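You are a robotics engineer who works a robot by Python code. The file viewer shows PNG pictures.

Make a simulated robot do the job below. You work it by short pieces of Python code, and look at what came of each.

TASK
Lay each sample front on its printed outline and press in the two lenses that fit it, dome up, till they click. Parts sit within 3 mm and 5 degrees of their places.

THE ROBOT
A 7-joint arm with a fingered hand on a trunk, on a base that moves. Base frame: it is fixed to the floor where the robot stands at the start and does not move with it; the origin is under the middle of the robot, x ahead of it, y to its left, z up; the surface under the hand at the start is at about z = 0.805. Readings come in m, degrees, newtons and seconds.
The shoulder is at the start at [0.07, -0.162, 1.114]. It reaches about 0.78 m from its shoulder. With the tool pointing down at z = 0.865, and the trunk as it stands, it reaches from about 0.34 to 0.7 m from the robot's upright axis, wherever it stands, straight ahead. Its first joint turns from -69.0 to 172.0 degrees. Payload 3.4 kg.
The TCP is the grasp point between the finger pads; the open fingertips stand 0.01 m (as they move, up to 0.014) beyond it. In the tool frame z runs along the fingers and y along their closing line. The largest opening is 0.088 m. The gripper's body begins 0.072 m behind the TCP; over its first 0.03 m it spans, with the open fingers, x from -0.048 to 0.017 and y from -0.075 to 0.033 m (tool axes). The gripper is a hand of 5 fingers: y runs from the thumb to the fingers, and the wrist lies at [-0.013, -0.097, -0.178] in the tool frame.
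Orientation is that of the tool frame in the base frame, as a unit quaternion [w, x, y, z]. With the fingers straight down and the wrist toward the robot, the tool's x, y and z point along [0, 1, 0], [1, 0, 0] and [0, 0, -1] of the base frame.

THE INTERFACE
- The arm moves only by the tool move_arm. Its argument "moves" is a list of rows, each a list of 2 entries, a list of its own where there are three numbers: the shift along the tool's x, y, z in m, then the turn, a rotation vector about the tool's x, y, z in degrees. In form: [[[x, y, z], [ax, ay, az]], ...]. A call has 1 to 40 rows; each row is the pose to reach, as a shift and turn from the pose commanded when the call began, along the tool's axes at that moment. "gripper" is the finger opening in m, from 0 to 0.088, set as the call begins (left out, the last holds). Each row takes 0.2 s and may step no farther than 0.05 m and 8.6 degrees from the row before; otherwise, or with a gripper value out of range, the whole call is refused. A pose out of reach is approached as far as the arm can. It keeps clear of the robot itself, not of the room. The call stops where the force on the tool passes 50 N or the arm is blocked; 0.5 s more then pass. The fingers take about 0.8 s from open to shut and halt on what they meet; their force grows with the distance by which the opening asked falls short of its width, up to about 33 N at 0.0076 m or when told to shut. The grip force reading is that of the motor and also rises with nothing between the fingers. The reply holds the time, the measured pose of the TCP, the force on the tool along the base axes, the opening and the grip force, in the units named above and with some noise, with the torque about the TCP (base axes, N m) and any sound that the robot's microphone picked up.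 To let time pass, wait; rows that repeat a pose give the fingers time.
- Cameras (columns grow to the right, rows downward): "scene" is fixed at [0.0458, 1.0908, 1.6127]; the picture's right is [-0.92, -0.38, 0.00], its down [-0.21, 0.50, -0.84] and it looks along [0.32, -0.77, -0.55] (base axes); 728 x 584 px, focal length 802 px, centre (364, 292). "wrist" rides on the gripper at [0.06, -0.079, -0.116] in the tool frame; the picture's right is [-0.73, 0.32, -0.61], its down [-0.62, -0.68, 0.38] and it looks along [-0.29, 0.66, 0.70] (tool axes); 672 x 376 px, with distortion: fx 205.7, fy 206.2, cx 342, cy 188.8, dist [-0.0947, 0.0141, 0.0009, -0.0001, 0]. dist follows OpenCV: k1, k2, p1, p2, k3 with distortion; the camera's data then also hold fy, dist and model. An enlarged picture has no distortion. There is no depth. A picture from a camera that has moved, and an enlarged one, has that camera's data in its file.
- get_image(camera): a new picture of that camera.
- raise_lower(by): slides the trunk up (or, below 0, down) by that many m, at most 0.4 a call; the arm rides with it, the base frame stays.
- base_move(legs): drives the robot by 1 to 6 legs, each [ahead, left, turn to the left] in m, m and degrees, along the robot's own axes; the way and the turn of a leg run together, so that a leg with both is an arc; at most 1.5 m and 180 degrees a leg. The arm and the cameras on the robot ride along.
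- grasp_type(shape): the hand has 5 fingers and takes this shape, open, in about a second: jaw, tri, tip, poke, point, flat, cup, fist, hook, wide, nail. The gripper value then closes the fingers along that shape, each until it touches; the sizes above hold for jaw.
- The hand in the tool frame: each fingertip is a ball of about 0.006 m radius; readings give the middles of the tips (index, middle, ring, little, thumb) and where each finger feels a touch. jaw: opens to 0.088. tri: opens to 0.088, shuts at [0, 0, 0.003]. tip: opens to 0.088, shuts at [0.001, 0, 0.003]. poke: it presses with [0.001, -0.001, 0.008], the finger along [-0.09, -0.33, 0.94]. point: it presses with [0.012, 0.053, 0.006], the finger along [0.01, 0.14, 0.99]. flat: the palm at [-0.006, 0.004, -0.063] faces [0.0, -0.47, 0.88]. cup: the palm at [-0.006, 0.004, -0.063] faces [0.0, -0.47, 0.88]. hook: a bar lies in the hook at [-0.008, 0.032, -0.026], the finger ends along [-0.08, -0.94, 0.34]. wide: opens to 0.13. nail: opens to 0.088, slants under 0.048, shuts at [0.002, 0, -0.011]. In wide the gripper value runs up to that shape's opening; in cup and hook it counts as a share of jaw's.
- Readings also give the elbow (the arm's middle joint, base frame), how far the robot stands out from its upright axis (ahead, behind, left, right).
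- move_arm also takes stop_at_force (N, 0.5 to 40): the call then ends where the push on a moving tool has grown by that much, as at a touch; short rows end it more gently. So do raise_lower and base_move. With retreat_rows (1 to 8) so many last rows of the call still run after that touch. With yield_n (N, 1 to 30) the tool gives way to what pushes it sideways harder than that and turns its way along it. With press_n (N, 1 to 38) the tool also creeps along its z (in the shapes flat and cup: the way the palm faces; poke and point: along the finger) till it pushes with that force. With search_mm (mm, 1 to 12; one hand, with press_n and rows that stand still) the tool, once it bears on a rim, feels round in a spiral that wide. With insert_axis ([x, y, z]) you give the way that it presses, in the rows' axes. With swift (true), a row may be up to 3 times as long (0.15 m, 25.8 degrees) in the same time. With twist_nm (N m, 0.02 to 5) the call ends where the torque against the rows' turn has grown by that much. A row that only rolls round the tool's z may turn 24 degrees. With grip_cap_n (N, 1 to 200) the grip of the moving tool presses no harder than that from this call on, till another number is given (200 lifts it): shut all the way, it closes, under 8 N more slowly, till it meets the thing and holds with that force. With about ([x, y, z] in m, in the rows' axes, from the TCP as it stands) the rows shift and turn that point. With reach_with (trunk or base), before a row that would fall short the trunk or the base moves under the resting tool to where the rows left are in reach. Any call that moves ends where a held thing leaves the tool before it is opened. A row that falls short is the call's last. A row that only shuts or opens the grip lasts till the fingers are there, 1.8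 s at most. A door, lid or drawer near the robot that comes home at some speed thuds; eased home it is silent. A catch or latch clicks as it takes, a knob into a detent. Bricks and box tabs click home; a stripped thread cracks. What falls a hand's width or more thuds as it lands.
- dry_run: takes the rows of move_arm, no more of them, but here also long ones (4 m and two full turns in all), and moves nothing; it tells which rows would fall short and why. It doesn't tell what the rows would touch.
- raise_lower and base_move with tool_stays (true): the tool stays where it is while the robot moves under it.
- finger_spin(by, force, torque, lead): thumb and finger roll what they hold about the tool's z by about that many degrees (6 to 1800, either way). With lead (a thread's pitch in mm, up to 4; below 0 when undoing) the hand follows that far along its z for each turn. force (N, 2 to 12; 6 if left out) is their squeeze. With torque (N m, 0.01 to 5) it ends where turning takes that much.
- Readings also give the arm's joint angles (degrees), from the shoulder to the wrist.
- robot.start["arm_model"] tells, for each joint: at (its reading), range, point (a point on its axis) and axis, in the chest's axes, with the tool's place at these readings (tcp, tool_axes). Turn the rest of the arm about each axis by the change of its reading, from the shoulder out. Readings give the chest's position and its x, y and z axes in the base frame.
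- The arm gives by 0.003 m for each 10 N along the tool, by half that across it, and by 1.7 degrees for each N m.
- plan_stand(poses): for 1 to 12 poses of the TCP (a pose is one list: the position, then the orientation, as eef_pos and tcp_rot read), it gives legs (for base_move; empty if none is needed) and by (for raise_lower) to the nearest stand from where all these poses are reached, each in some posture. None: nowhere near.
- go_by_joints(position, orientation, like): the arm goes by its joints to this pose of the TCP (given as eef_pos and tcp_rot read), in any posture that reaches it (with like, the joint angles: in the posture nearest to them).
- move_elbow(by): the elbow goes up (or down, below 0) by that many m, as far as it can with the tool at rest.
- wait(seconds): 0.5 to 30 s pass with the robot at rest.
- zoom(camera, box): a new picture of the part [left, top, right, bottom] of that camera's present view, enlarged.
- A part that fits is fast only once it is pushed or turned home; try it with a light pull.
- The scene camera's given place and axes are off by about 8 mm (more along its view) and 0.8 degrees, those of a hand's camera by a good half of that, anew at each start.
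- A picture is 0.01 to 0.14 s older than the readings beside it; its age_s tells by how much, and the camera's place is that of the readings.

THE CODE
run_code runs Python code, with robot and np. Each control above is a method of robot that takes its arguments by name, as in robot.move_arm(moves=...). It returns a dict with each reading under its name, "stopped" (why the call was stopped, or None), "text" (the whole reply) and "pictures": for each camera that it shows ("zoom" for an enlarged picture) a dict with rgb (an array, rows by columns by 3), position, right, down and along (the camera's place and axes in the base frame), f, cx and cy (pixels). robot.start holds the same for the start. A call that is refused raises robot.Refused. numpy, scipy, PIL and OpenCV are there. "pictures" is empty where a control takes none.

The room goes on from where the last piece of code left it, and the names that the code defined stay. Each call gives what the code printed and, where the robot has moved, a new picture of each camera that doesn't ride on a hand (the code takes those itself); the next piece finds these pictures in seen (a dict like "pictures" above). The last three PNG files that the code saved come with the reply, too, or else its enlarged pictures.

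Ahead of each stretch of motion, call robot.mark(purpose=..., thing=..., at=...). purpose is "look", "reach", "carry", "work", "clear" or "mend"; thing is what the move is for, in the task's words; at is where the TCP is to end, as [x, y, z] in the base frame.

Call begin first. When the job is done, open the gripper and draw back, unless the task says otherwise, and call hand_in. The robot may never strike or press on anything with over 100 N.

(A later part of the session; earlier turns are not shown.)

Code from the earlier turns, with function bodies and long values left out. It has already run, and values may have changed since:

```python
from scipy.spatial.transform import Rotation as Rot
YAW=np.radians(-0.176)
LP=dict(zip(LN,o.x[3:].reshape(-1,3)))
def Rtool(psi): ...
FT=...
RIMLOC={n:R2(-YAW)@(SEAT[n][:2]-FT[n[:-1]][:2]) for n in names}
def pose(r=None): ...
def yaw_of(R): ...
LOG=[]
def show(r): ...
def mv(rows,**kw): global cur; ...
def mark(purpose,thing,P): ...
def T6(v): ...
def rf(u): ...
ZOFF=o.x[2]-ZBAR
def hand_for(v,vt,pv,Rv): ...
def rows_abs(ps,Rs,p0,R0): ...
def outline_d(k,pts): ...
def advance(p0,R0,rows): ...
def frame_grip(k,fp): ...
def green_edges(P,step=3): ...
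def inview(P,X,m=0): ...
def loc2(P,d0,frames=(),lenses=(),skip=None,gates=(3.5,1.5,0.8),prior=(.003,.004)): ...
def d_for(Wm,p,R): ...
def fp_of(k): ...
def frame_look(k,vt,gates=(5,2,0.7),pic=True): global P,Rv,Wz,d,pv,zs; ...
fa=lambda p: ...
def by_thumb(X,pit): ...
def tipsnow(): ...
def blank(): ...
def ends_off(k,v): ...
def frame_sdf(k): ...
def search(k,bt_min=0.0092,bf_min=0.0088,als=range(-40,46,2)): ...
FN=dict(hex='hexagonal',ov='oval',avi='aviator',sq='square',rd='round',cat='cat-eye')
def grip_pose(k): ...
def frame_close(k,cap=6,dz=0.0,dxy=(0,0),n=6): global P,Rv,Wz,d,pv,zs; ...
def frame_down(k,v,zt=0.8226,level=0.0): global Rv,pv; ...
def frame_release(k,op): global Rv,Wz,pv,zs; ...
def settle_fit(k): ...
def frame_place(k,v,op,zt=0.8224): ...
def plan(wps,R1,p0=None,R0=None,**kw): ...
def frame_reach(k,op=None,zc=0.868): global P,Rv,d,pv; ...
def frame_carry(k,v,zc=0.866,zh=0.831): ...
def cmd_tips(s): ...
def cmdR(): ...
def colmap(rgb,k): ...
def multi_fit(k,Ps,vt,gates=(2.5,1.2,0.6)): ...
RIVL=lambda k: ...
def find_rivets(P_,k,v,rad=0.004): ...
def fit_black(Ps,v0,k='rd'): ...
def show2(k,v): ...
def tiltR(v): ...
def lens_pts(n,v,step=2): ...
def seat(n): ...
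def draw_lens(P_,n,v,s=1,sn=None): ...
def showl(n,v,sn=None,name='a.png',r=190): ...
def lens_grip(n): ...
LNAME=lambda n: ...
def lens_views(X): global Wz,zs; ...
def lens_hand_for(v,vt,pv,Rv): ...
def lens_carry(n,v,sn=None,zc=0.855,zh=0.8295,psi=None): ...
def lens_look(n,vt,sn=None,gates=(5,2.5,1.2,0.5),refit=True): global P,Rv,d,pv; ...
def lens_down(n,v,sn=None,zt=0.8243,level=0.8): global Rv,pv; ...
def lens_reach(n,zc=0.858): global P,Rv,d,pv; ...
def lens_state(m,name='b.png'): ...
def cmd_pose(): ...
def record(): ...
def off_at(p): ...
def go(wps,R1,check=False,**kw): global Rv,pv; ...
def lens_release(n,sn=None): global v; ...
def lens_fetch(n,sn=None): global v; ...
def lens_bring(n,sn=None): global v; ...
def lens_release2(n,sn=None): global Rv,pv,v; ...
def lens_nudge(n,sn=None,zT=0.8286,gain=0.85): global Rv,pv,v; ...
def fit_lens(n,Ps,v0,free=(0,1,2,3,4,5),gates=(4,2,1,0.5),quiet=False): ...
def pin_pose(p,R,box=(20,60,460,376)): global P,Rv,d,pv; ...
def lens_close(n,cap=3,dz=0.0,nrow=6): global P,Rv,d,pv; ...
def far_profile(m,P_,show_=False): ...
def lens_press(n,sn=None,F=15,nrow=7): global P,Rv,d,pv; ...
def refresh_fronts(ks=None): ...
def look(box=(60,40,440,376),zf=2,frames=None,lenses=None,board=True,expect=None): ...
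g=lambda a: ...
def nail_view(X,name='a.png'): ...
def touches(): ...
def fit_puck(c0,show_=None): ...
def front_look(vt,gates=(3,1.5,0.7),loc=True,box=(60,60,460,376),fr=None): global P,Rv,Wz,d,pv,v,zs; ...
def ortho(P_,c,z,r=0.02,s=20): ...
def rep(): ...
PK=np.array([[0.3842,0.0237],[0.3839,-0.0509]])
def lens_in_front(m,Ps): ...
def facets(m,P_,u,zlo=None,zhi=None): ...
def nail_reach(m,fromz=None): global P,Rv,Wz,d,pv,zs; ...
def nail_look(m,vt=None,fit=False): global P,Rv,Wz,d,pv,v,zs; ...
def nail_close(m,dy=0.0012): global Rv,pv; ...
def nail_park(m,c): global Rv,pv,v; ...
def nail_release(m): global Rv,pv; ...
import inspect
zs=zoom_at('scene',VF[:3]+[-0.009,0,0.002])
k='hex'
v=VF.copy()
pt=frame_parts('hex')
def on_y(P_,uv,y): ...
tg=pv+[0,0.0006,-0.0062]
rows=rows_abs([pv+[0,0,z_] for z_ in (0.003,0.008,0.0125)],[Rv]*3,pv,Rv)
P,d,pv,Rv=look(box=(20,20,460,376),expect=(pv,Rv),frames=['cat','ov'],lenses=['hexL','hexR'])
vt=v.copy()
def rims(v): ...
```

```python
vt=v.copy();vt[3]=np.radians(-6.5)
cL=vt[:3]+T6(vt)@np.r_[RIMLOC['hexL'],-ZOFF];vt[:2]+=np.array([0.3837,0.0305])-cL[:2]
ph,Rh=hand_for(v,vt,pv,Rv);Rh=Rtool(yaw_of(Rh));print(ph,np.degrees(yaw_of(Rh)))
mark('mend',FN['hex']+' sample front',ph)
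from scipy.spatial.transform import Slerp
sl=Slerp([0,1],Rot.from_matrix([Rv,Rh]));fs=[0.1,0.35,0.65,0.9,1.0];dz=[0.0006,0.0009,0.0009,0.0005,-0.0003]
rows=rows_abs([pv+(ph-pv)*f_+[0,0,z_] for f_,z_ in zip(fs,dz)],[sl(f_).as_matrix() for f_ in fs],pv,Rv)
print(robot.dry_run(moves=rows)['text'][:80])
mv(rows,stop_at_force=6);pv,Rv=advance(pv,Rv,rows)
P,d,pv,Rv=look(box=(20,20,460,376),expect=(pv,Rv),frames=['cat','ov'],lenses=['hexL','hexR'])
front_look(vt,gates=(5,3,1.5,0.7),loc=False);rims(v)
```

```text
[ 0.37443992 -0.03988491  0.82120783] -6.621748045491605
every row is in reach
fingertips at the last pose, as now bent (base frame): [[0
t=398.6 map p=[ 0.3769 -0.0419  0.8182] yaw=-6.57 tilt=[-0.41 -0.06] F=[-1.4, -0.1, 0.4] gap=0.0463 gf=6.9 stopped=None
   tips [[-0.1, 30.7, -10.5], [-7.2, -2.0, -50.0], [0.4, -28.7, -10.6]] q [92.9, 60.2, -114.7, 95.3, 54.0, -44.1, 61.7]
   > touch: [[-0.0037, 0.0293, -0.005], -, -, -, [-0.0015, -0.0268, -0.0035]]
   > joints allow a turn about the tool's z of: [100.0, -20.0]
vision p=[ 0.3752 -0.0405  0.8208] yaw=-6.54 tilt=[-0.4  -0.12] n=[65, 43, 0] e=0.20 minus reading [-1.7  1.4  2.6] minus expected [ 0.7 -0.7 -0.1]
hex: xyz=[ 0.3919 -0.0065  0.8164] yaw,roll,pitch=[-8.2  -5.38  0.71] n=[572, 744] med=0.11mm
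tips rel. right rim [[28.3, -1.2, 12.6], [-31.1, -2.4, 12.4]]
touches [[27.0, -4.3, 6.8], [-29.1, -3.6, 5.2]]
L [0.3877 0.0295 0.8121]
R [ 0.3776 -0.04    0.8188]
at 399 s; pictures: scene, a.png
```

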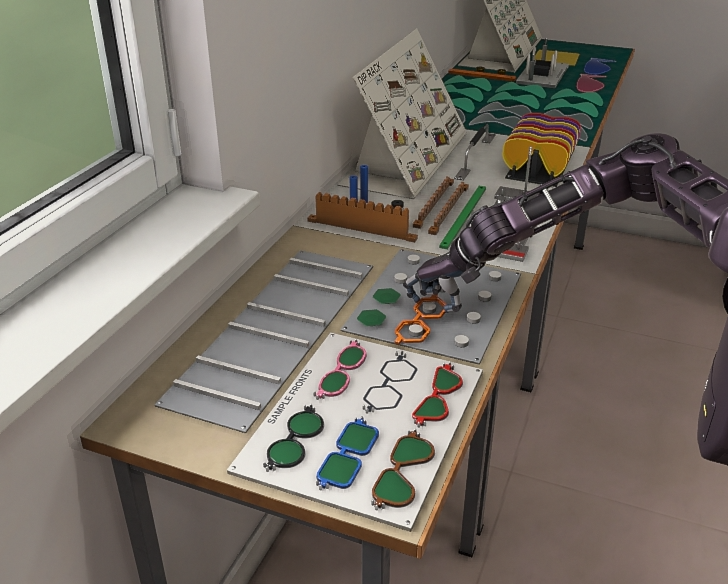

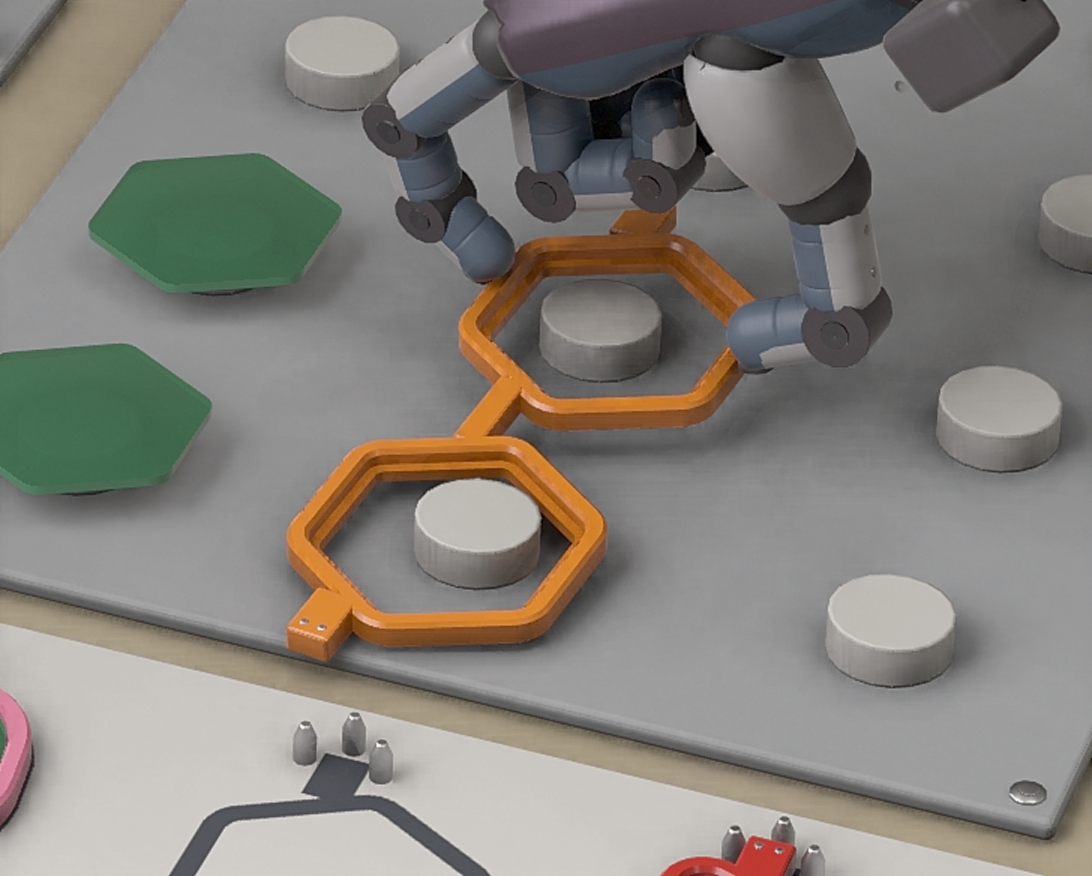

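```python
for p_ in pt: print([ (np.array(a).shape if hasattr(a,'__len__') else a) for a in p_])
def puck_overlap(v):
    out=[]
    for s,c in zip('LR',PK):
        q=(np.r_[c,0.8179]-v[:3])@T6(v);q=q[:2]-RIMLOC['hex'+s]
        ns=np.array([[np.cos(a),np.sin(a)] for a in np.radians(np.arange(0,360,60))])
        out.append(((ns@q+0.012)*1000).round(1).tolist())
    return out
print(puck_overlap(v))
```

```text
[(240, 3), (4, 80, 3)]
[(240, 3), (4, 80, 3)]
[(8, 3), (0,)]
[(8, 3), (0,)]
[(8, 3), (0,)]
[[9.4, 4.8, 7.4, 14.6, 19.2, 16.6], [19.8, 7.5, -0.3, 4.2, 16.5, 24.3]]
at 399 s; pictures: none, as the robot has not moved
```

```python
dd=np.array([-0.0026,0.0013,0])
rows=rows_abs([pv+dd*0.7,pv+dd+[0,0,-0.0005],pv+dd+[0,0,-0.0016]],[Rv]*3,pv,Rv);mv(rows);pv,Rv=advance(pv,Rv,rows)
vt=v.copy();vt[:3]+=dd+[0,0,-0.0008]
P,d,pv,Rv=look(box=(20,20,460,376),expect=(pv,Rv),frames=['cat','ov'],lenses=['hexL','hexR'])
front_look(vt,gates=(4,2,1.2,0.7),loc=False);rims(v);po=puck_overlap(v);print(po)
if po[1][5]>25.3:
    mv([[[0,0,0],[0,0,0]]],gripper=0.058)
    front_look(v,gates=(4,2,1.2,0.7),loc=False);rims(v);print(puck_overlap(v))
```

```text
t=399.3 map p=[ 0.3743 -0.0409  0.8166] yaw=-6.49 tilt=[-0.41 -0.06] F=[1.2, -0.3, -1.2] gap=0.0463 gf=6.9 stopped=None
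   tips [[-0.1, 30.7, -10.5], [-7.2, -2.0, -50.0], [0.4, -28.7, -10.6]] q [92.8, 60.5, -114.6, 96.0, 53.5, -44.4, 62.2]
   > touch: [[-0.0039, 0.0289, -0.0043], -, -, -, [-0.0026, -0.0257, -0.0044]]
   > joints allow a turn about the tool's z of: [100.0, -20.0]
vision p=[ 0.3727 -0.0394  0.8204] yaw=-6.48 tilt=[-0.4  -0.15] n=[64, 41, 0] e=0.20 minus reading [-1.6  1.5  3.8] minus expected [ 0.2 -0.1  1.2]
hex: xyz=[ 0.3894 -0.0052  0.8161] yaw,roll,pitch=[-8.2  -5.32  0.8 ] n=[554, 750] med=0.11mm
tips rel. right rim [[28.3, -1.2, 12.5], [-31.1, -2.5, 12.3]]
touches [[26.7, -4.5, 6.0], [-27.9, -4.8, 5.8]]
L [0.3852 0.0308 0.8118]
R [ 0.3751 -0.0388  0.8185]
[[12.0, 5.4, 5.3, 12.0, 18.6, 18.7], [22.4, 8.0, -2.4, 1.6, 16.0, 26.4]]
t=400.7 map p=[ 0.3743 -0.041   0.8166] yaw=-6.57 tilt=[-0.41 -0.06] F=[0.8, 0.6, 1.0] gap=0.0581 gf=0.0 stopped=None
   tips [[-0.2, 35.4, -4.8], [-7.3, -2.7, -41.3], [1.0, -36.1, -6.3]] q [92.8, 60.5, -114.6, 96.0, 53.5, -44.4, 62.2]
   > mean force: [0.21, 0.03, -0.08]
   > joints allow a turn about the tool's z of: [100.0, -20.0]
hex: xyz=[ 0.3883 -0.0054  0.8149] yaw,roll,pitch=[-7.06 -4.53 -1.79] n=[582, 718] med=0.11mm
tips rel. right rim [[33.7, -0.7, 7.7], [-37.7, -0.4, 11.9]]
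touches []
L [0.3834 0.0305 0.8109]
R [ 0.3748 -0.0394  0.8162]
[[13.9, 6.7, 4.8, 10.1, 17.3, 19.2], [22.5, 8.2, -2.3, 1.5, 15.8, 26.3]]
at 401 s; pictures: scene, a.png
```

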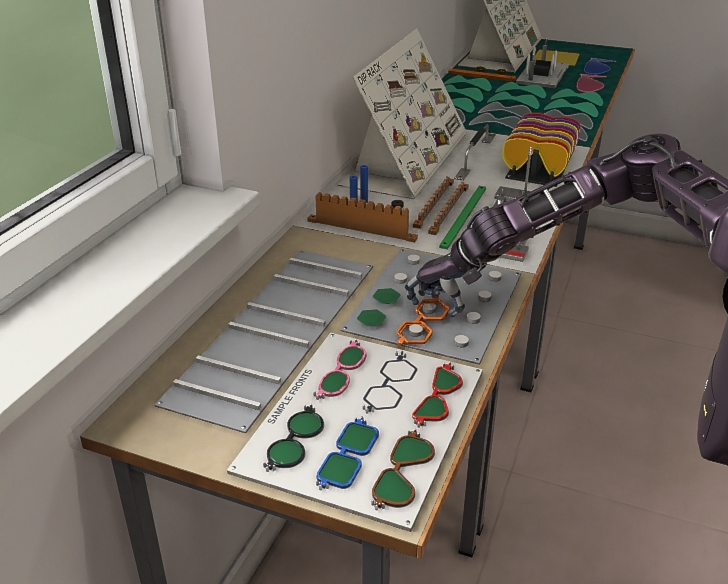

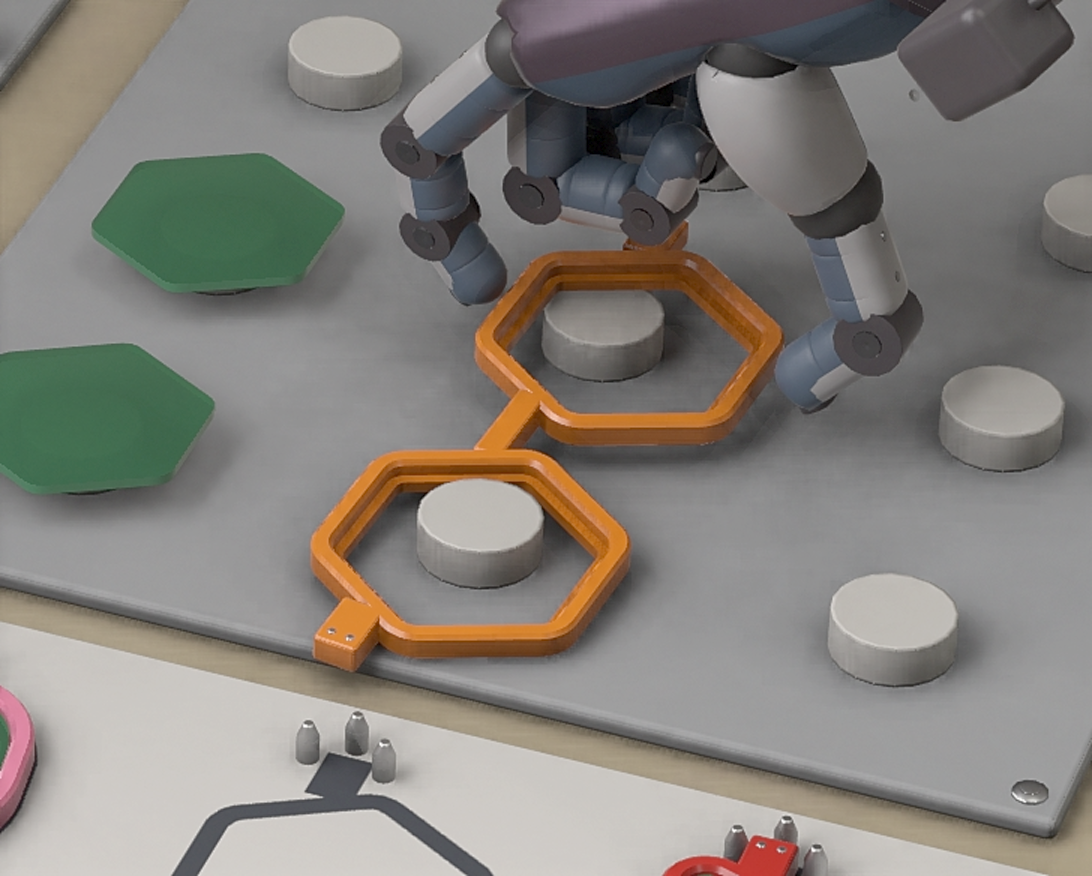

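```python
VP=v.copy()
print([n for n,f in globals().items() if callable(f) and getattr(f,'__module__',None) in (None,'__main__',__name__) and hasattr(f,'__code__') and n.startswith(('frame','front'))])
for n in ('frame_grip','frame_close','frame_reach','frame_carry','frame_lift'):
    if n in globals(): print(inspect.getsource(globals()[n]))
for r in LOG[-75:]:
    if 'shape: tri' in r['text'] and r['gripper_force']>4 and r['finger_gap']>0.04:
        p_,R_=pose(r);print(r['clock'],p_.round(4),r['finger_gap'],r['gripper_force'],(np.array(r['fingertips'])[[0,1,4]]*1000).round(1).tolist(),np.degrees(Rot.from_matrix(R_@Rtool(yaw_of(R_)).T).as_rotvec()).round(1))
```

```text
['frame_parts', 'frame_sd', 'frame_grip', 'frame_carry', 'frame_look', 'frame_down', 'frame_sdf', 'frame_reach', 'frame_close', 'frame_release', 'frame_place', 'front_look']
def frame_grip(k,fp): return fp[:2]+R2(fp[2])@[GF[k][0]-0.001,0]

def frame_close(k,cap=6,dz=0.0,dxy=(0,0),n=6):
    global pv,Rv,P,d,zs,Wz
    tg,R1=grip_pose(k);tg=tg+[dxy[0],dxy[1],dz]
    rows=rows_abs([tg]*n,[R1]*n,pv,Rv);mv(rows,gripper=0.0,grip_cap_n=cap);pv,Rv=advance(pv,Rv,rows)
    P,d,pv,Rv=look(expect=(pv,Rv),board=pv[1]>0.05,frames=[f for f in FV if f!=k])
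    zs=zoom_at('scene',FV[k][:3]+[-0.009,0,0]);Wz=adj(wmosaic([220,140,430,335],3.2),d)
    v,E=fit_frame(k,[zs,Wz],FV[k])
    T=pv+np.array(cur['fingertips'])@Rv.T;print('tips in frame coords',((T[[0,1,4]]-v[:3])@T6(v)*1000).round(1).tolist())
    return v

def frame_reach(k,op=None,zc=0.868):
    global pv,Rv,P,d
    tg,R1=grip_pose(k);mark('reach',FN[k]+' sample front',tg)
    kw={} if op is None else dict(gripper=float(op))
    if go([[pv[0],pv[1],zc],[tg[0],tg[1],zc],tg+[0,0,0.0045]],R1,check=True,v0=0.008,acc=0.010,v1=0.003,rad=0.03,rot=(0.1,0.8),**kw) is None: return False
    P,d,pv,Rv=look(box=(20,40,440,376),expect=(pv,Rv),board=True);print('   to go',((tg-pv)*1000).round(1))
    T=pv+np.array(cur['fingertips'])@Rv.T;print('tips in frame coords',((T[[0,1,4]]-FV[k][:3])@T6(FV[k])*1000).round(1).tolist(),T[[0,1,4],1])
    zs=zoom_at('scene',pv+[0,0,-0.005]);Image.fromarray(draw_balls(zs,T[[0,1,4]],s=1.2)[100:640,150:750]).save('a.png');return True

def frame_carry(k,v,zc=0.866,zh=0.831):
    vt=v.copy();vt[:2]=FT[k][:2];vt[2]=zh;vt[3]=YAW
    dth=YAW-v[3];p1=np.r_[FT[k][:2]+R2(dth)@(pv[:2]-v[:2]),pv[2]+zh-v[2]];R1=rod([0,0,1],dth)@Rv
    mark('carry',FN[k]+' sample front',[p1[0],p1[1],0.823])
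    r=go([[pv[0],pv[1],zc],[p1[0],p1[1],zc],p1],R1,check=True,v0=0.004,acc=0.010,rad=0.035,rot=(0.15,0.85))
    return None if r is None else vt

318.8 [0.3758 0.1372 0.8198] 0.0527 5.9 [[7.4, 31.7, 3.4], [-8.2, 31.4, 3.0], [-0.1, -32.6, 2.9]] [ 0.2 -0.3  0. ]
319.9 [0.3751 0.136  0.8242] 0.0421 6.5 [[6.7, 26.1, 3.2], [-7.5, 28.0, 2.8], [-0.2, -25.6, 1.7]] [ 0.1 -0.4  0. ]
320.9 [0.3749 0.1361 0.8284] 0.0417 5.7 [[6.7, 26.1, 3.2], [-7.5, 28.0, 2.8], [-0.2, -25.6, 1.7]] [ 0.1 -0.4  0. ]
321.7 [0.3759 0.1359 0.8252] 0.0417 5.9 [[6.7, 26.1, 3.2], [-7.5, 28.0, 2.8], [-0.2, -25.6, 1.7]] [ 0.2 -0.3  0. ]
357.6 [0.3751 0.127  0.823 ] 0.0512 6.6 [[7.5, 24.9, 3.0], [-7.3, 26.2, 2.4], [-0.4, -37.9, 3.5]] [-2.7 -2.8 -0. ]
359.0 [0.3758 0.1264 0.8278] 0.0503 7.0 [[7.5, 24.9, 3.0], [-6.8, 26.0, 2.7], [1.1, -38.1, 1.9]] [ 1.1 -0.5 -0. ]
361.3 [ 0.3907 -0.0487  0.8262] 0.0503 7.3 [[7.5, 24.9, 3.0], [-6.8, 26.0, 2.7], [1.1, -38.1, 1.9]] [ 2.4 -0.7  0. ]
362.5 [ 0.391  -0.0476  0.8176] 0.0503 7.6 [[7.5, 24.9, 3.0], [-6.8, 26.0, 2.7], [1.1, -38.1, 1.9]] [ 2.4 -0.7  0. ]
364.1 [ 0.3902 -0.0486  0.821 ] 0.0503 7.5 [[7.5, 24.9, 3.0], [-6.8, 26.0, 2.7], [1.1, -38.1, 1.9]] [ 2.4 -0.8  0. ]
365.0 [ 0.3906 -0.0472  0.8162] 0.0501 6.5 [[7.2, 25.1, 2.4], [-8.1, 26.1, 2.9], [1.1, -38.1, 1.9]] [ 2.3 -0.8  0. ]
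at 401 s; pictures: none, as the robot has not moved
```

```python
Rg=T6(VP)@Rtool(0);tg=VP[:3]+T6(VP)@np.r_[RIMLOC['hexR']+[0.0005,0.003],-ZOFF+0.0062]
print(tg,np.degrees(Rot.from_matrix(Rg@Rtool(yaw_of(Rg)).T).as_rotvec()))
mark('mend',FN['hex']+' sample front',tg)
up=tg+T6(VP)@[0,0,0.021]
sl=Slerp([0,1],Rot.from_matrix([Rv,Rg]))
ps=[pv+[0,0,0.004],pv+[0,0,0.012],pv+(up-pv)*[0.6,0.6,0.85],up];rows=rows_abs(ps,[sl(f_).as_matrix() for f_ in (0,0.3,0.75,1)],pv,Rv)
print(robot.dry_run(moves=rows)['text'][:30]);mv(rows);pv,Rv=advance(pv,Rv,rows)
cur=robot.grasp_type(shape='tri');show(cur)
ps=[up+(tg-up)*f_ for f_ in (0.1,0.35,0.65,0.82)];rows=rows_abs(ps,[Rg]*4,pv,Rv);mv(rows,gripper=0.066);pv,Rv=advance(pv,Rv,rows)
P,d,pv,Rv=look(box=(20,20,460,376),expect=(pv,Rv),frames=['cat','ov'],lenses=['hexL','hexR'])
front_look(VP,loc=False);rims(v)
```

```text
[ 0.37543319 -0.03595818  0.82216813] [-4.52408872 -1.79409618  0.        ]
every row is in reach
fingerti
t=402.0 map p=[ 0.3756 -0.0344  0.84  ] yaw=-7.14 tilt=[-4.51 -1.99] F=[-0.8, 0.2, -0.5] gap=0.0581 gf=0.0 stopped=None
   tips [[-0.2, 35.4, -4.8], [-7.2, -2.7, -40.3], [0.3, -36.4, -5.6]] q [94.7, 60.2, -113.6, 99.9, 48.8, -50.8, 65.5]
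   > joints allow a turn about the tool's z of: [90.0, -30.0]
t=402.9 map p=[ 0.3759 -0.0343  0.8402] yaw=-7.14 tilt=[-4.51 -1.99] F=[-0.7, 0.2, -0.1] gap=0.0835 gf=0.0 stopped=None
   tips [[7.4, 49.3, 2.2], [-7.7, 47.0, 3.7], [1.0, -48.7, 1.8]] q [94.8, 60.1, -113.6, 99.9, 48.9, -50.8, 65.4]
t=404.3 map p=[ 0.375  -0.0371  0.8222] yaw=-7.14 tilt=[-4.51 -1.99] F=[0.5, -0.1, -0.1] gap=0.0692 gf=7.1 stopped=None
   tips [[6.9, 36.3, 3.6], [-6.7, 36.5, 3.0], [-0.3, -38.8, 3.9]] q [92.1, 59.7, -113.6, 98.8, 46.5, -49.1, 67.0]
   > joints allow a turn about the tool's z of: [100.0, -20.0]
vision p=[ 0.3743 -0.0356  0.8246] yaw=-7.06 tilt=[-4.29 -1.99] n=[73, 33, 0] e=0.20 minus reading [-0.7  1.5  2.4] minus expected [-1.1  0.1 -1.3]
hex: xyz=[ 0.3883 -0.0055  0.8149] yaw,roll,pitch=[-6.99 -4.46 -2.  ] n=[546, 642] med=0.10mm
tips rel. right rim [[35.7, 10.0, 5.3], [35.9, -3.6, 5.8], [-39.4, 3.0, 5.0]]
touches []
L [0.3833 0.0305 0.8109]
R [ 0.3748 -0.0394  0.8161]
at 404 s; pictures: scene, a.png
```

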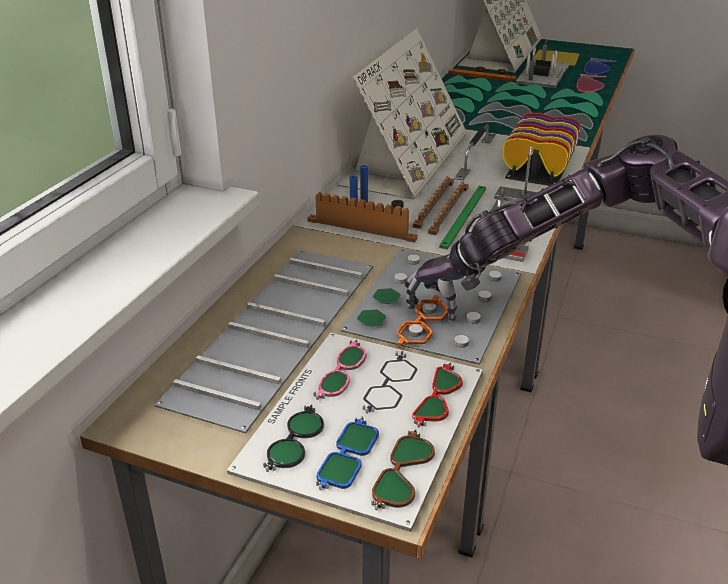

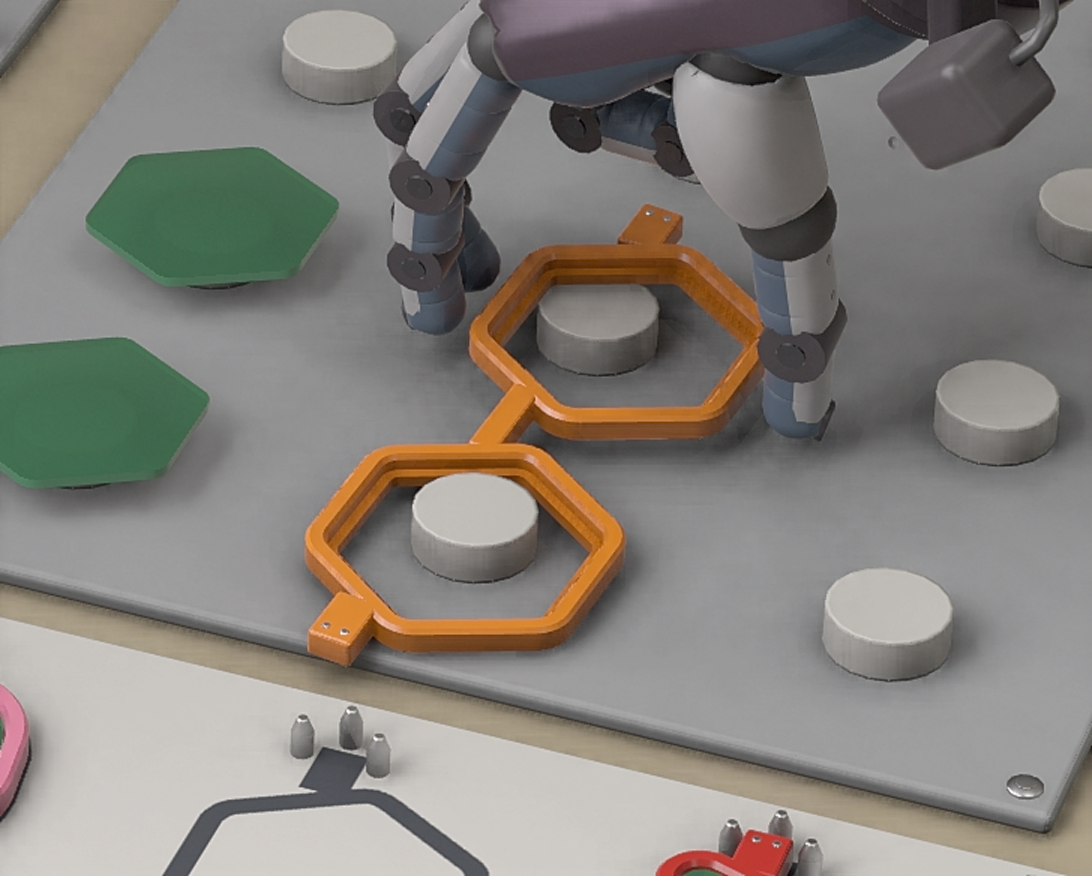

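```python
tg=pv+T6(v)@[0.0017,0,-0.0024]
rows=rows_abs([tg]*7,[Rv]*7,pv,Rv);mv(rows,gripper=0.0,grip_cap_n=7);pv,Rv=advance(pv,Rv,rows)
P,d,pv,Rv=look(box=(20,20,460,376),expect=(pv,Rv),frames=['cat','ov'],lenses=['hexL','hexR'])
front_look(v,gates=(6,3,1.5,0.7),loc=False);rims(v);print(puck_overlap(v))
```

```text
t=406.1 map p=[ 0.3771 -0.0375  0.8192] yaw=-7.14 tilt=[-4.51 -1.99] F=[-0.1, -0.1, -0.5] gap=0.0502 gf=6.8 stopped=None
   tips [[6.4, 28.6, 3.0], [-7.5, 28.0, 3.4], [-1.0, -34.7, 3.2]] q [91.7, 59.3, -113.5, 98.0, 46.4, -48.6, 67.0]
   > mean force: [0.04, 0.03, 0.08]
   > touch: [[0.0068, 0.0239, 0.0032], [-0.0067, 0.0239, 0.0026], -, -, [-0.0004, -0.031, 0.0028]]
   > joints allow a turn about the tool's z of: [100.0, -20.0]
vision p=[ 0.3762 -0.036   0.8216] yaw=-7.09 tilt=[-4.36 -1.99] n=[76, 33, 0] e=0.21 minus reading [-0.9  1.5  2.5] minus expected [ 0.2 -0.1 -0.7]
hex: xyz=[ 0.3874 -0.0052  0.8151] yaw,roll,pitch=[-8.13 -4.43 -2.31] n=[544, 658] med=0.12mm
tips rel. right rim [[31.3, 9.8, 2.4], [30.9, -4.1, 2.0], [-31.9, 1.3, 2.6]]
touches [[26.6, 10.1, 2.3], [26.8, -3.4, 2.9], [-28.2, 2.0, 3.0]]
L [0.3832 0.0308 0.8111]
R [ 0.3732 -0.0389  0.8161]
[[14.3, 6.8, 4.5, 9.7, 17.2, 19.5], [24.3, 9.1, -3.2, -0.3, 14.9, 27.2]]
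at 406 s; pictures: scene, a.png
```

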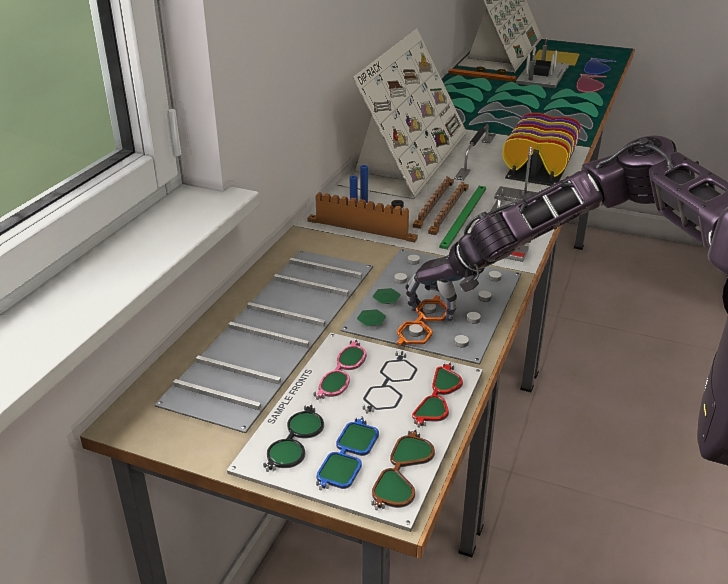

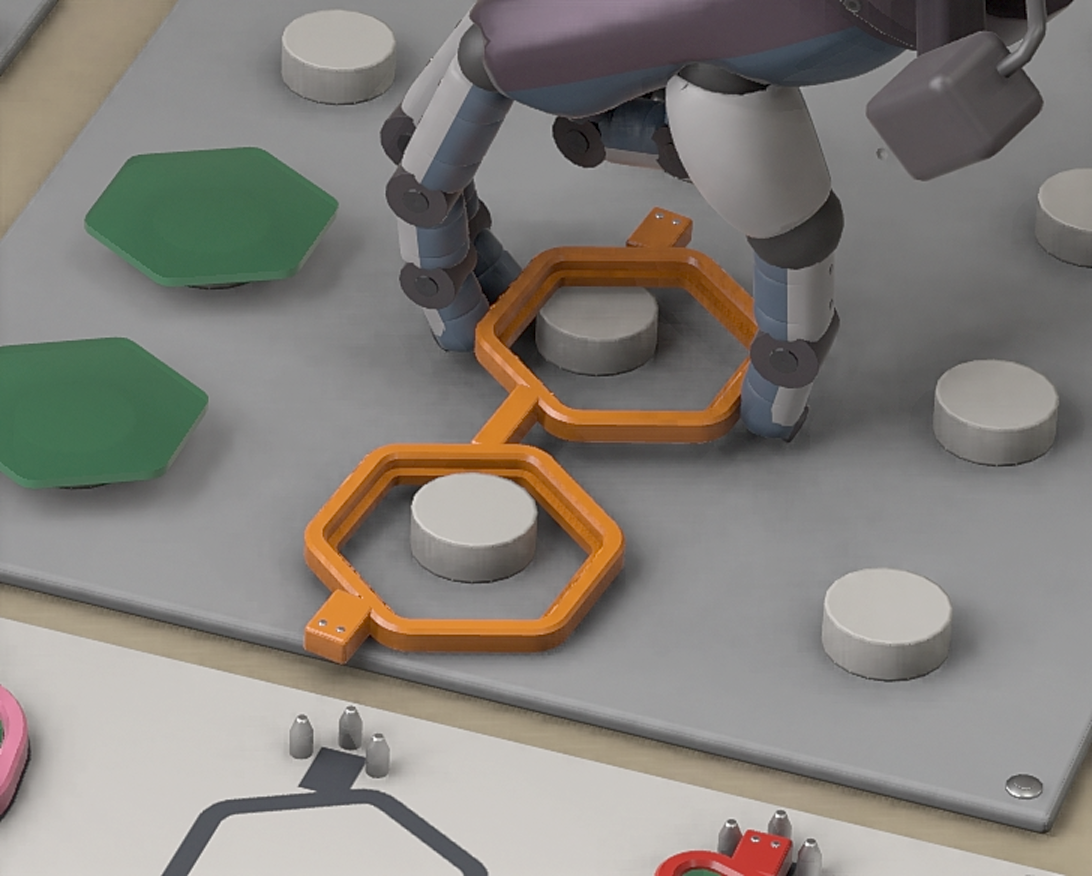

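```python
vt=v.copy();vt[4]=np.radians(1.5);vt[5]=0;vt[3]=v[3]
cR=v[:3]+T6(v)@np.r_[RIMLOC['hexR'],0];vt[:3]=cR+[0,0,0.0125]-T6(vt)@np.r_[RIMLOC['hexR'],0]
ph,Rh=hand_for(v,vt,pv,Rv)
mark('carry',FN['hex']+' sample front',np.r_[FT['hex'][:2]+[-0.008,-0.033],0.823])
sl=Slerp([0,1],Rot.from_matrix([Rv,Rh]));fs=[0.15,0.45,0.8,1.0]
rows=rows_abs([pv+(ph-pv)*f_ for f_ in fs],[sl(f_).as_matrix() for f_ in fs],pv,Rv);mv(rows);pv,Rv=advance(pv,Rv,rows)
P,d,pv,Rv=look(box=(20,20,460,376),expect=(pv,Rv),frames=['cat','ov'],lenses=['hexL','hexR'])
vt[4]=0;vt[2]-=0.001
front_look(vt,gates=(6,3,1.5,0.7),loc=False);rims(v)
```

```text
t=407.2 map p=[ 0.3785 -0.0376  0.8328] yaw=-7.38 tilt=[1.39 0.15] F=[0.4, -0.2, 0.1] gap=0.0509 gf=6.7 stopped=None
   tips [[7.4, 28.7, 3.0], [-7.5, 28.0, 3.4], [-1.0, -34.7, 3.2]] q [93.5, 60.6, -112.4, 95.6, 57.4, -45.6, 60.0]
   > touch: [[0.0069, 0.0241, 0.0029], [-0.0074, 0.0239, 0.0029], -, -, [0.0002, -0.0311, 0.0026]]
   > joints allow a turn about the tool's z of: [100.0, -20.0]
vision p=[ 0.3766 -0.0349  0.8361] yaw=-7.40 tilt=[1.4  0.05] n=[175, 60, 29, 0] e=0.24 minus reading [-1.9  2.7  3.3] minus expected [0.2 1.6 1.8]
hex: xyz=[ 0.3879 -0.0035  0.8307] yaw,roll,pitch=[-8.11 -0.18 -0.16] n=[608, 770] med=0.14mm
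tips rel. right rim [[31.2, 10.5, 3.3], [30.6, -4.4, 2.5], [-32.1, 1.3, 3.3]]
touches [[26.6, 10.0, 3.4], [26.5, -4.3, 3.0], [-28.5, 2.6, 3.9]]
L [0.3836 0.0327 0.8296]
R [ 0.3737 -0.0372  0.8298]
at 407 s; pictures: scene, a.png
```

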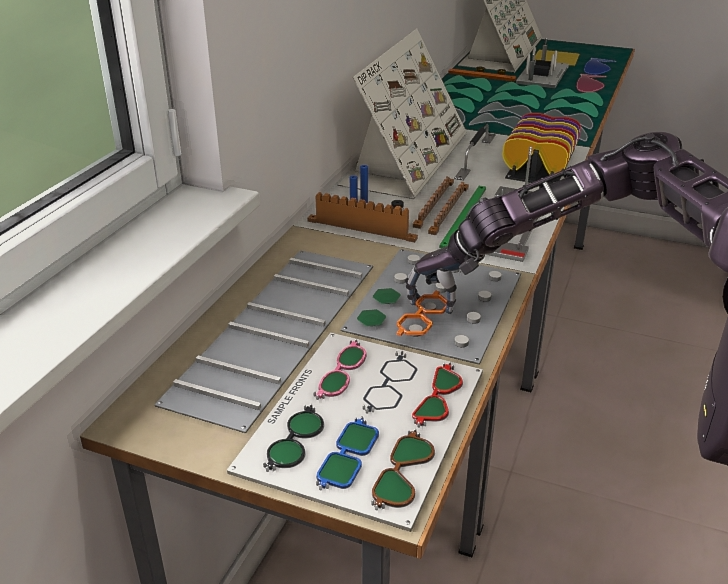

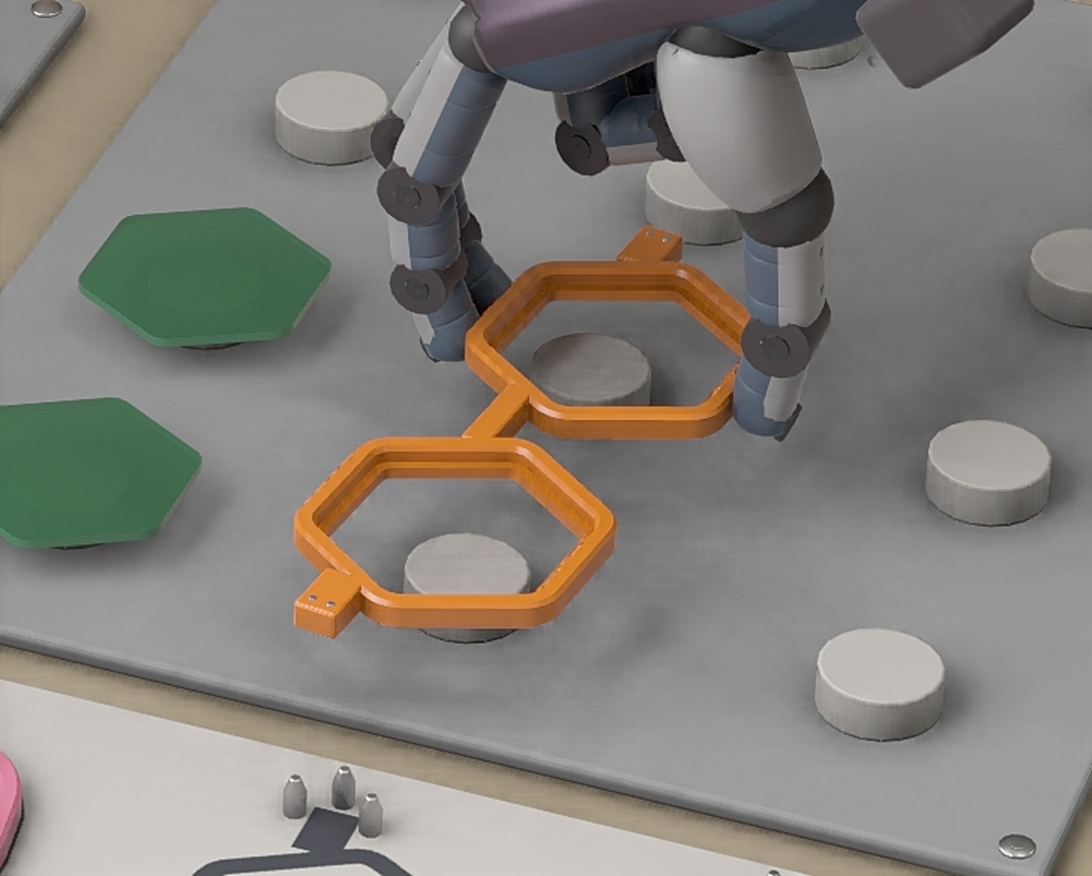

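```python
vt=v.copy();vt[:2]=FT[k][:2];vt[2]=0.8275;vt[3]=YAW;vt[4]=0;vt[5]=0
ph,Rh=hand_for(v,vt,pv,Rv);print(ph)
mark('carry',FN['hex']+' sample front',np.r_[ph[:2],0.823])
go([pv+[0,0.02,0.004],np.r_[ph[0],ph[1]-0.015,0.840],ph],Rh,check=True,v0=0.005,acc=0.008,v1=0.003,rad=0.02,rot=(0.1,0.8))
P,d,pv,Rv=look(box=(20,40,460,376),expect=(pv,Rv),frames=['cat','ov','sq'],lenses=[])
front_look(vt,gates=(5,2.5,1.2,0.7),loc=False);print(ends_off(k,v).round(1))
```

```text
[0.37694576 0.13784326 0.83280043]
t=409.5 map p=[0.3781 0.1364 0.829 ] yaw=0.49 tilt=[1.62 0.49] F=[0.7, -0.3, -0.3] gap=0.0509 gf=7.2 stopped=None
   tips [[7.4, 28.7, 3.0], [-7.5, 28.0, 3.4], [-1.0, -34.7, 3.2]] q [92.2, 41.0, -111.3, 102.2, 49.1, -55.7, 79.1]
   > touch: [[0.0067, 0.0243, 0.0032], [-0.0068, 0.024, 0.0022], -, -, [0.0001, -0.0307, 0.0028]]
   > joints allow a turn about the tool's z of: [100.0, -30.0]
vision p=[0.3769 0.1369 0.8316] yaw=0.37 tilt=[1.36 0.3 ] n=[432, 154, 200, 708] e=0.30 minus reading [-1.2  0.5  2.6] minus expected [-0.  -0.9 -1.2]
hex: xyz=[0.3834 0.1694 0.8268] yaw,roll,pitch=[-0.31 -0.16  0.07] n=[668, 778] med=0.10mm
tips rel. right rim [[31.6, 10.7, 2.8], [31.1, -4.2, 2.0], [-31.7, 1.5, 2.6]]
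touches [[27.2, 9.9, 2.6], [27.1, -3.6, 3.2], [-27.7, 2.7, 3.0]]
[[-0.2 -1.1 13.6]
 [-0.5 -1.1 13.9]]
at 410 s; pictures: scene, a.png
```

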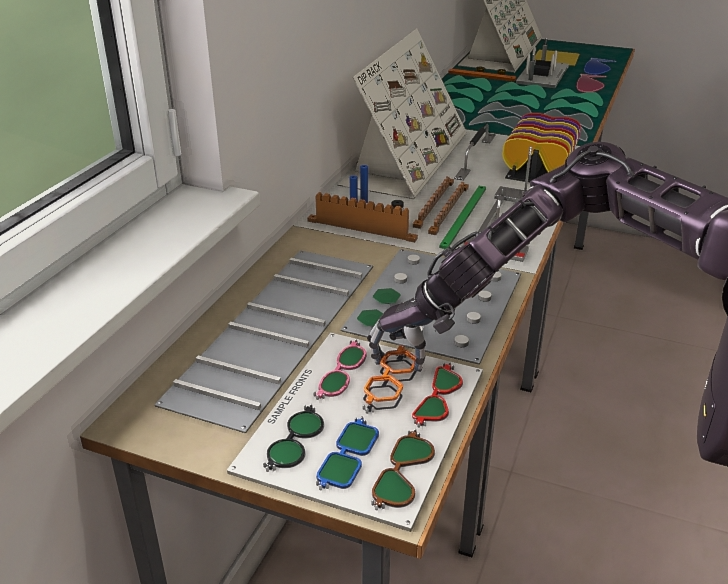

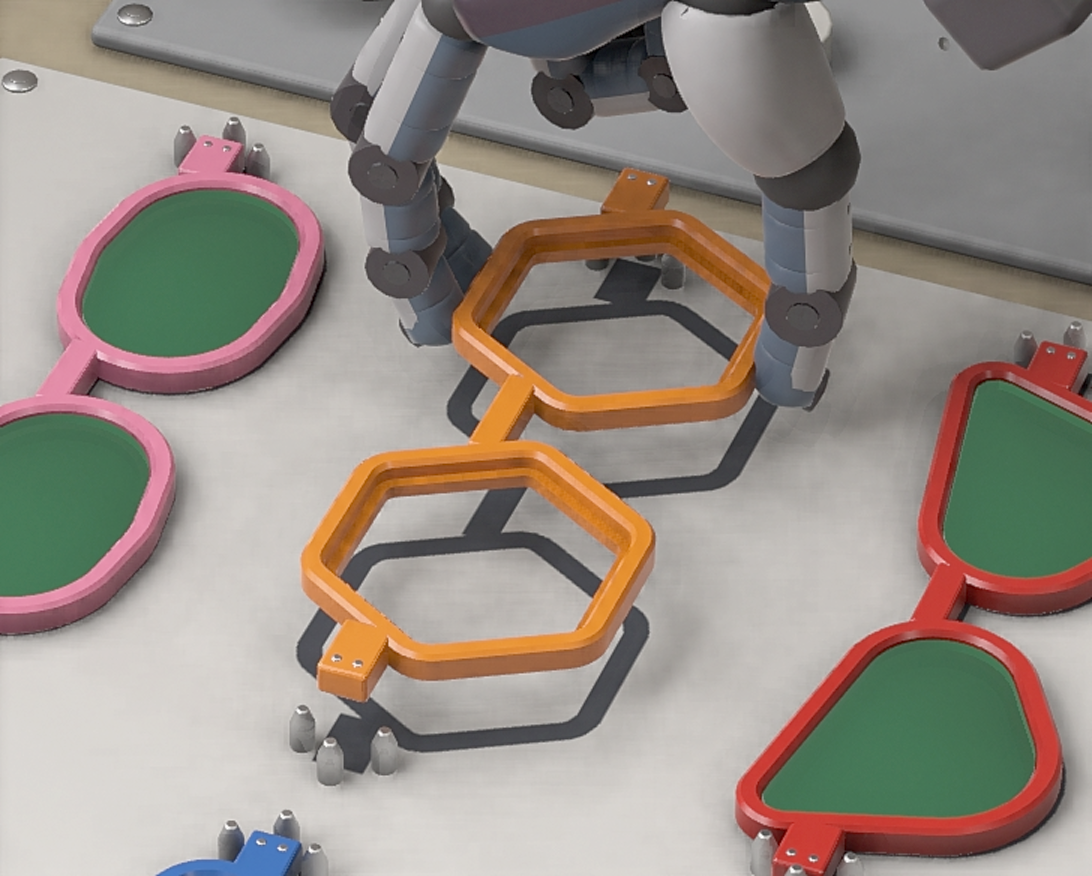

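```python
vt=frame_down(k,v,zt=0.8224)
P,d,pv,Rv=look(box=(20,40,460,376),expect=(pv,Rv),frames=['cat','ov','sq'],lenses=[])
front_look(vt,gates=(4,2,1.2,0.7),loc=False);eo=ends_off(k,v);print(eo.round(1))
```

```text
t=410.8 map p=[0.3782 0.1382 0.8202] yaw=0.49 tilt=[1.62 0.49] F=[-1.3, -0.4, 0.2] gap=0.0509 gf=6.8 stopped=None
   tips [[7.4, 28.7, 3.0], [-7.5, 28.0, 3.4], [-1.0, -34.7, 3.2]] q [90.9, 40.4, -111.2, 101.6, 47.9, -55.4, 79.8]
   > touch: [[0.0065, 0.0238, 0.0029], [-0.0076, 0.0235, 0.0028], -, -, [0.0, -0.0317, 0.0034]]
   > joints allow a turn about the tool's z of: [100.0, -30.0]
vision p=[0.3771 0.1394 0.8232] yaw=0.38 tilt=[1.37 0.32] n=[448, 158, 174, 664] e=0.28 minus reading [-1.1  1.2  3.1] minus expected [-0.3  1.4  0.8]
hex: xyz=[0.3836 0.1718 0.8187] yaw,roll,pitch=[-0.13 -0.04  0.38] n=[638, 772] med=0.21mm
tips rel. right rim [[31.5, 10.6, 2.7], [30.9, -4.3, 1.9], [-31.8, 1.7, 2.2]]
touches [[26.6, 9.7, 2.8], [26.4, -4.4, 2.5], [-28.9, 2.7, 2.0]]
[[-0.2  1.4  5.7]
 [-0.1  1.4  5.8]]
at 411 s; pictures: scene, a.png
```

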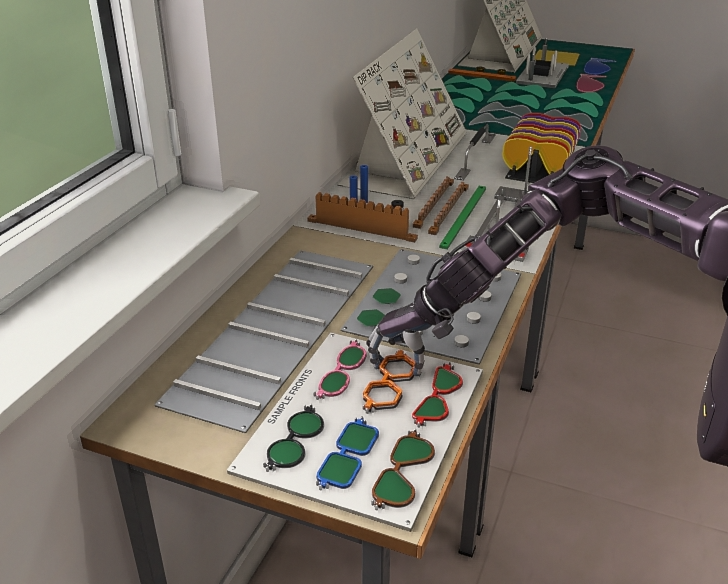

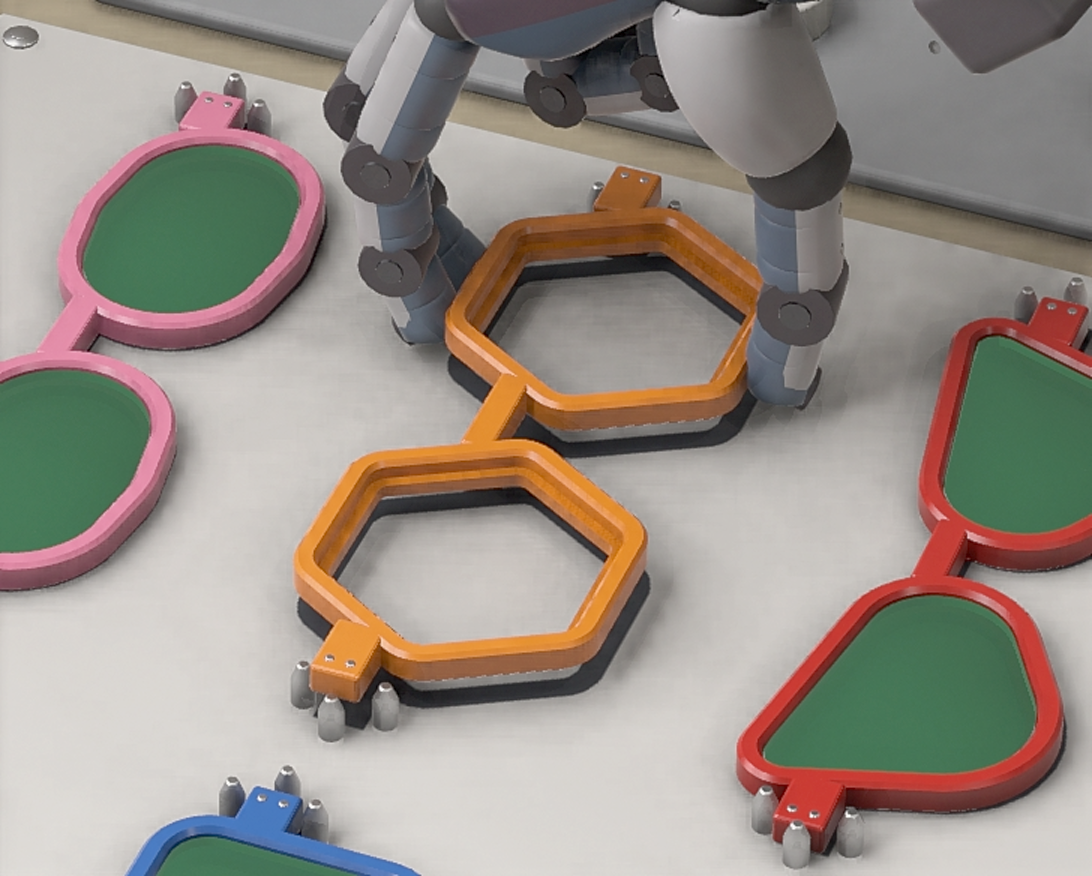

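```python
rows=rows_abs([pv+[0,-0.0009,-0.0012]],[Rv],pv,Rv);mv(rows);pv,Rv=advance(pv,Rv,rows)
v=frame_release('hex',0.066)
```

```text
t=411.3 map p=[0.3775 0.1377 0.8206] yaw=0.49 tilt=[1.62 0.33] F=[-0.4, 0.2, 1.6] gap=0.0508 gf=7.3 stopped=None
   tips [[6.7, 28.9, 2.7], [-7.5, 28.0, 3.4], [-1.0, -34.7, 3.2]] q [90.7, 40.4, -111.2, 101.3, 47.8, -55.2, 79.7]
   > touch: [[0.0071, 0.0241, 0.0028], [-0.0086, 0.0246, 0.0055], -, -, [-0.0002, -0.0312, 0.0028]]
   > joints allow a turn about the tool's z of: [100.0, -30.0]
t=412.7 map p=[0.3774 0.1377 0.8204] yaw=0.49 tilt=[1.54 0.25] F=[-0.2, -0.8, 1.0] gap=0.0691 gf=0.0 stopped=None
   tips [[6.8, 38.5, 2.7], [-7.1, 42.8, 2.7], [0.9, -40.3, 3.1]] q [90.7, 40.4, -111.2, 101.4, 47.6, -55.2, 79.8]
   > mean force: [-0.66, -0.05, 2.22]
   > touch: [-, [-0.0108, 0.0448, 0.0095], -, -, -]
   > joints allow a turn about the tool's z of: [100.0, -30.0]
hex: xyz=[0.3829 0.1709 0.8128] yaw,roll,pitch=[-0.12  0.12  0.12] n=[583, 659] med=0.18mm
[[-1.   0.4 -0.1]
 [-0.9  0.4 -0.3]]
at 413 s; pictures: scene, a.png
```

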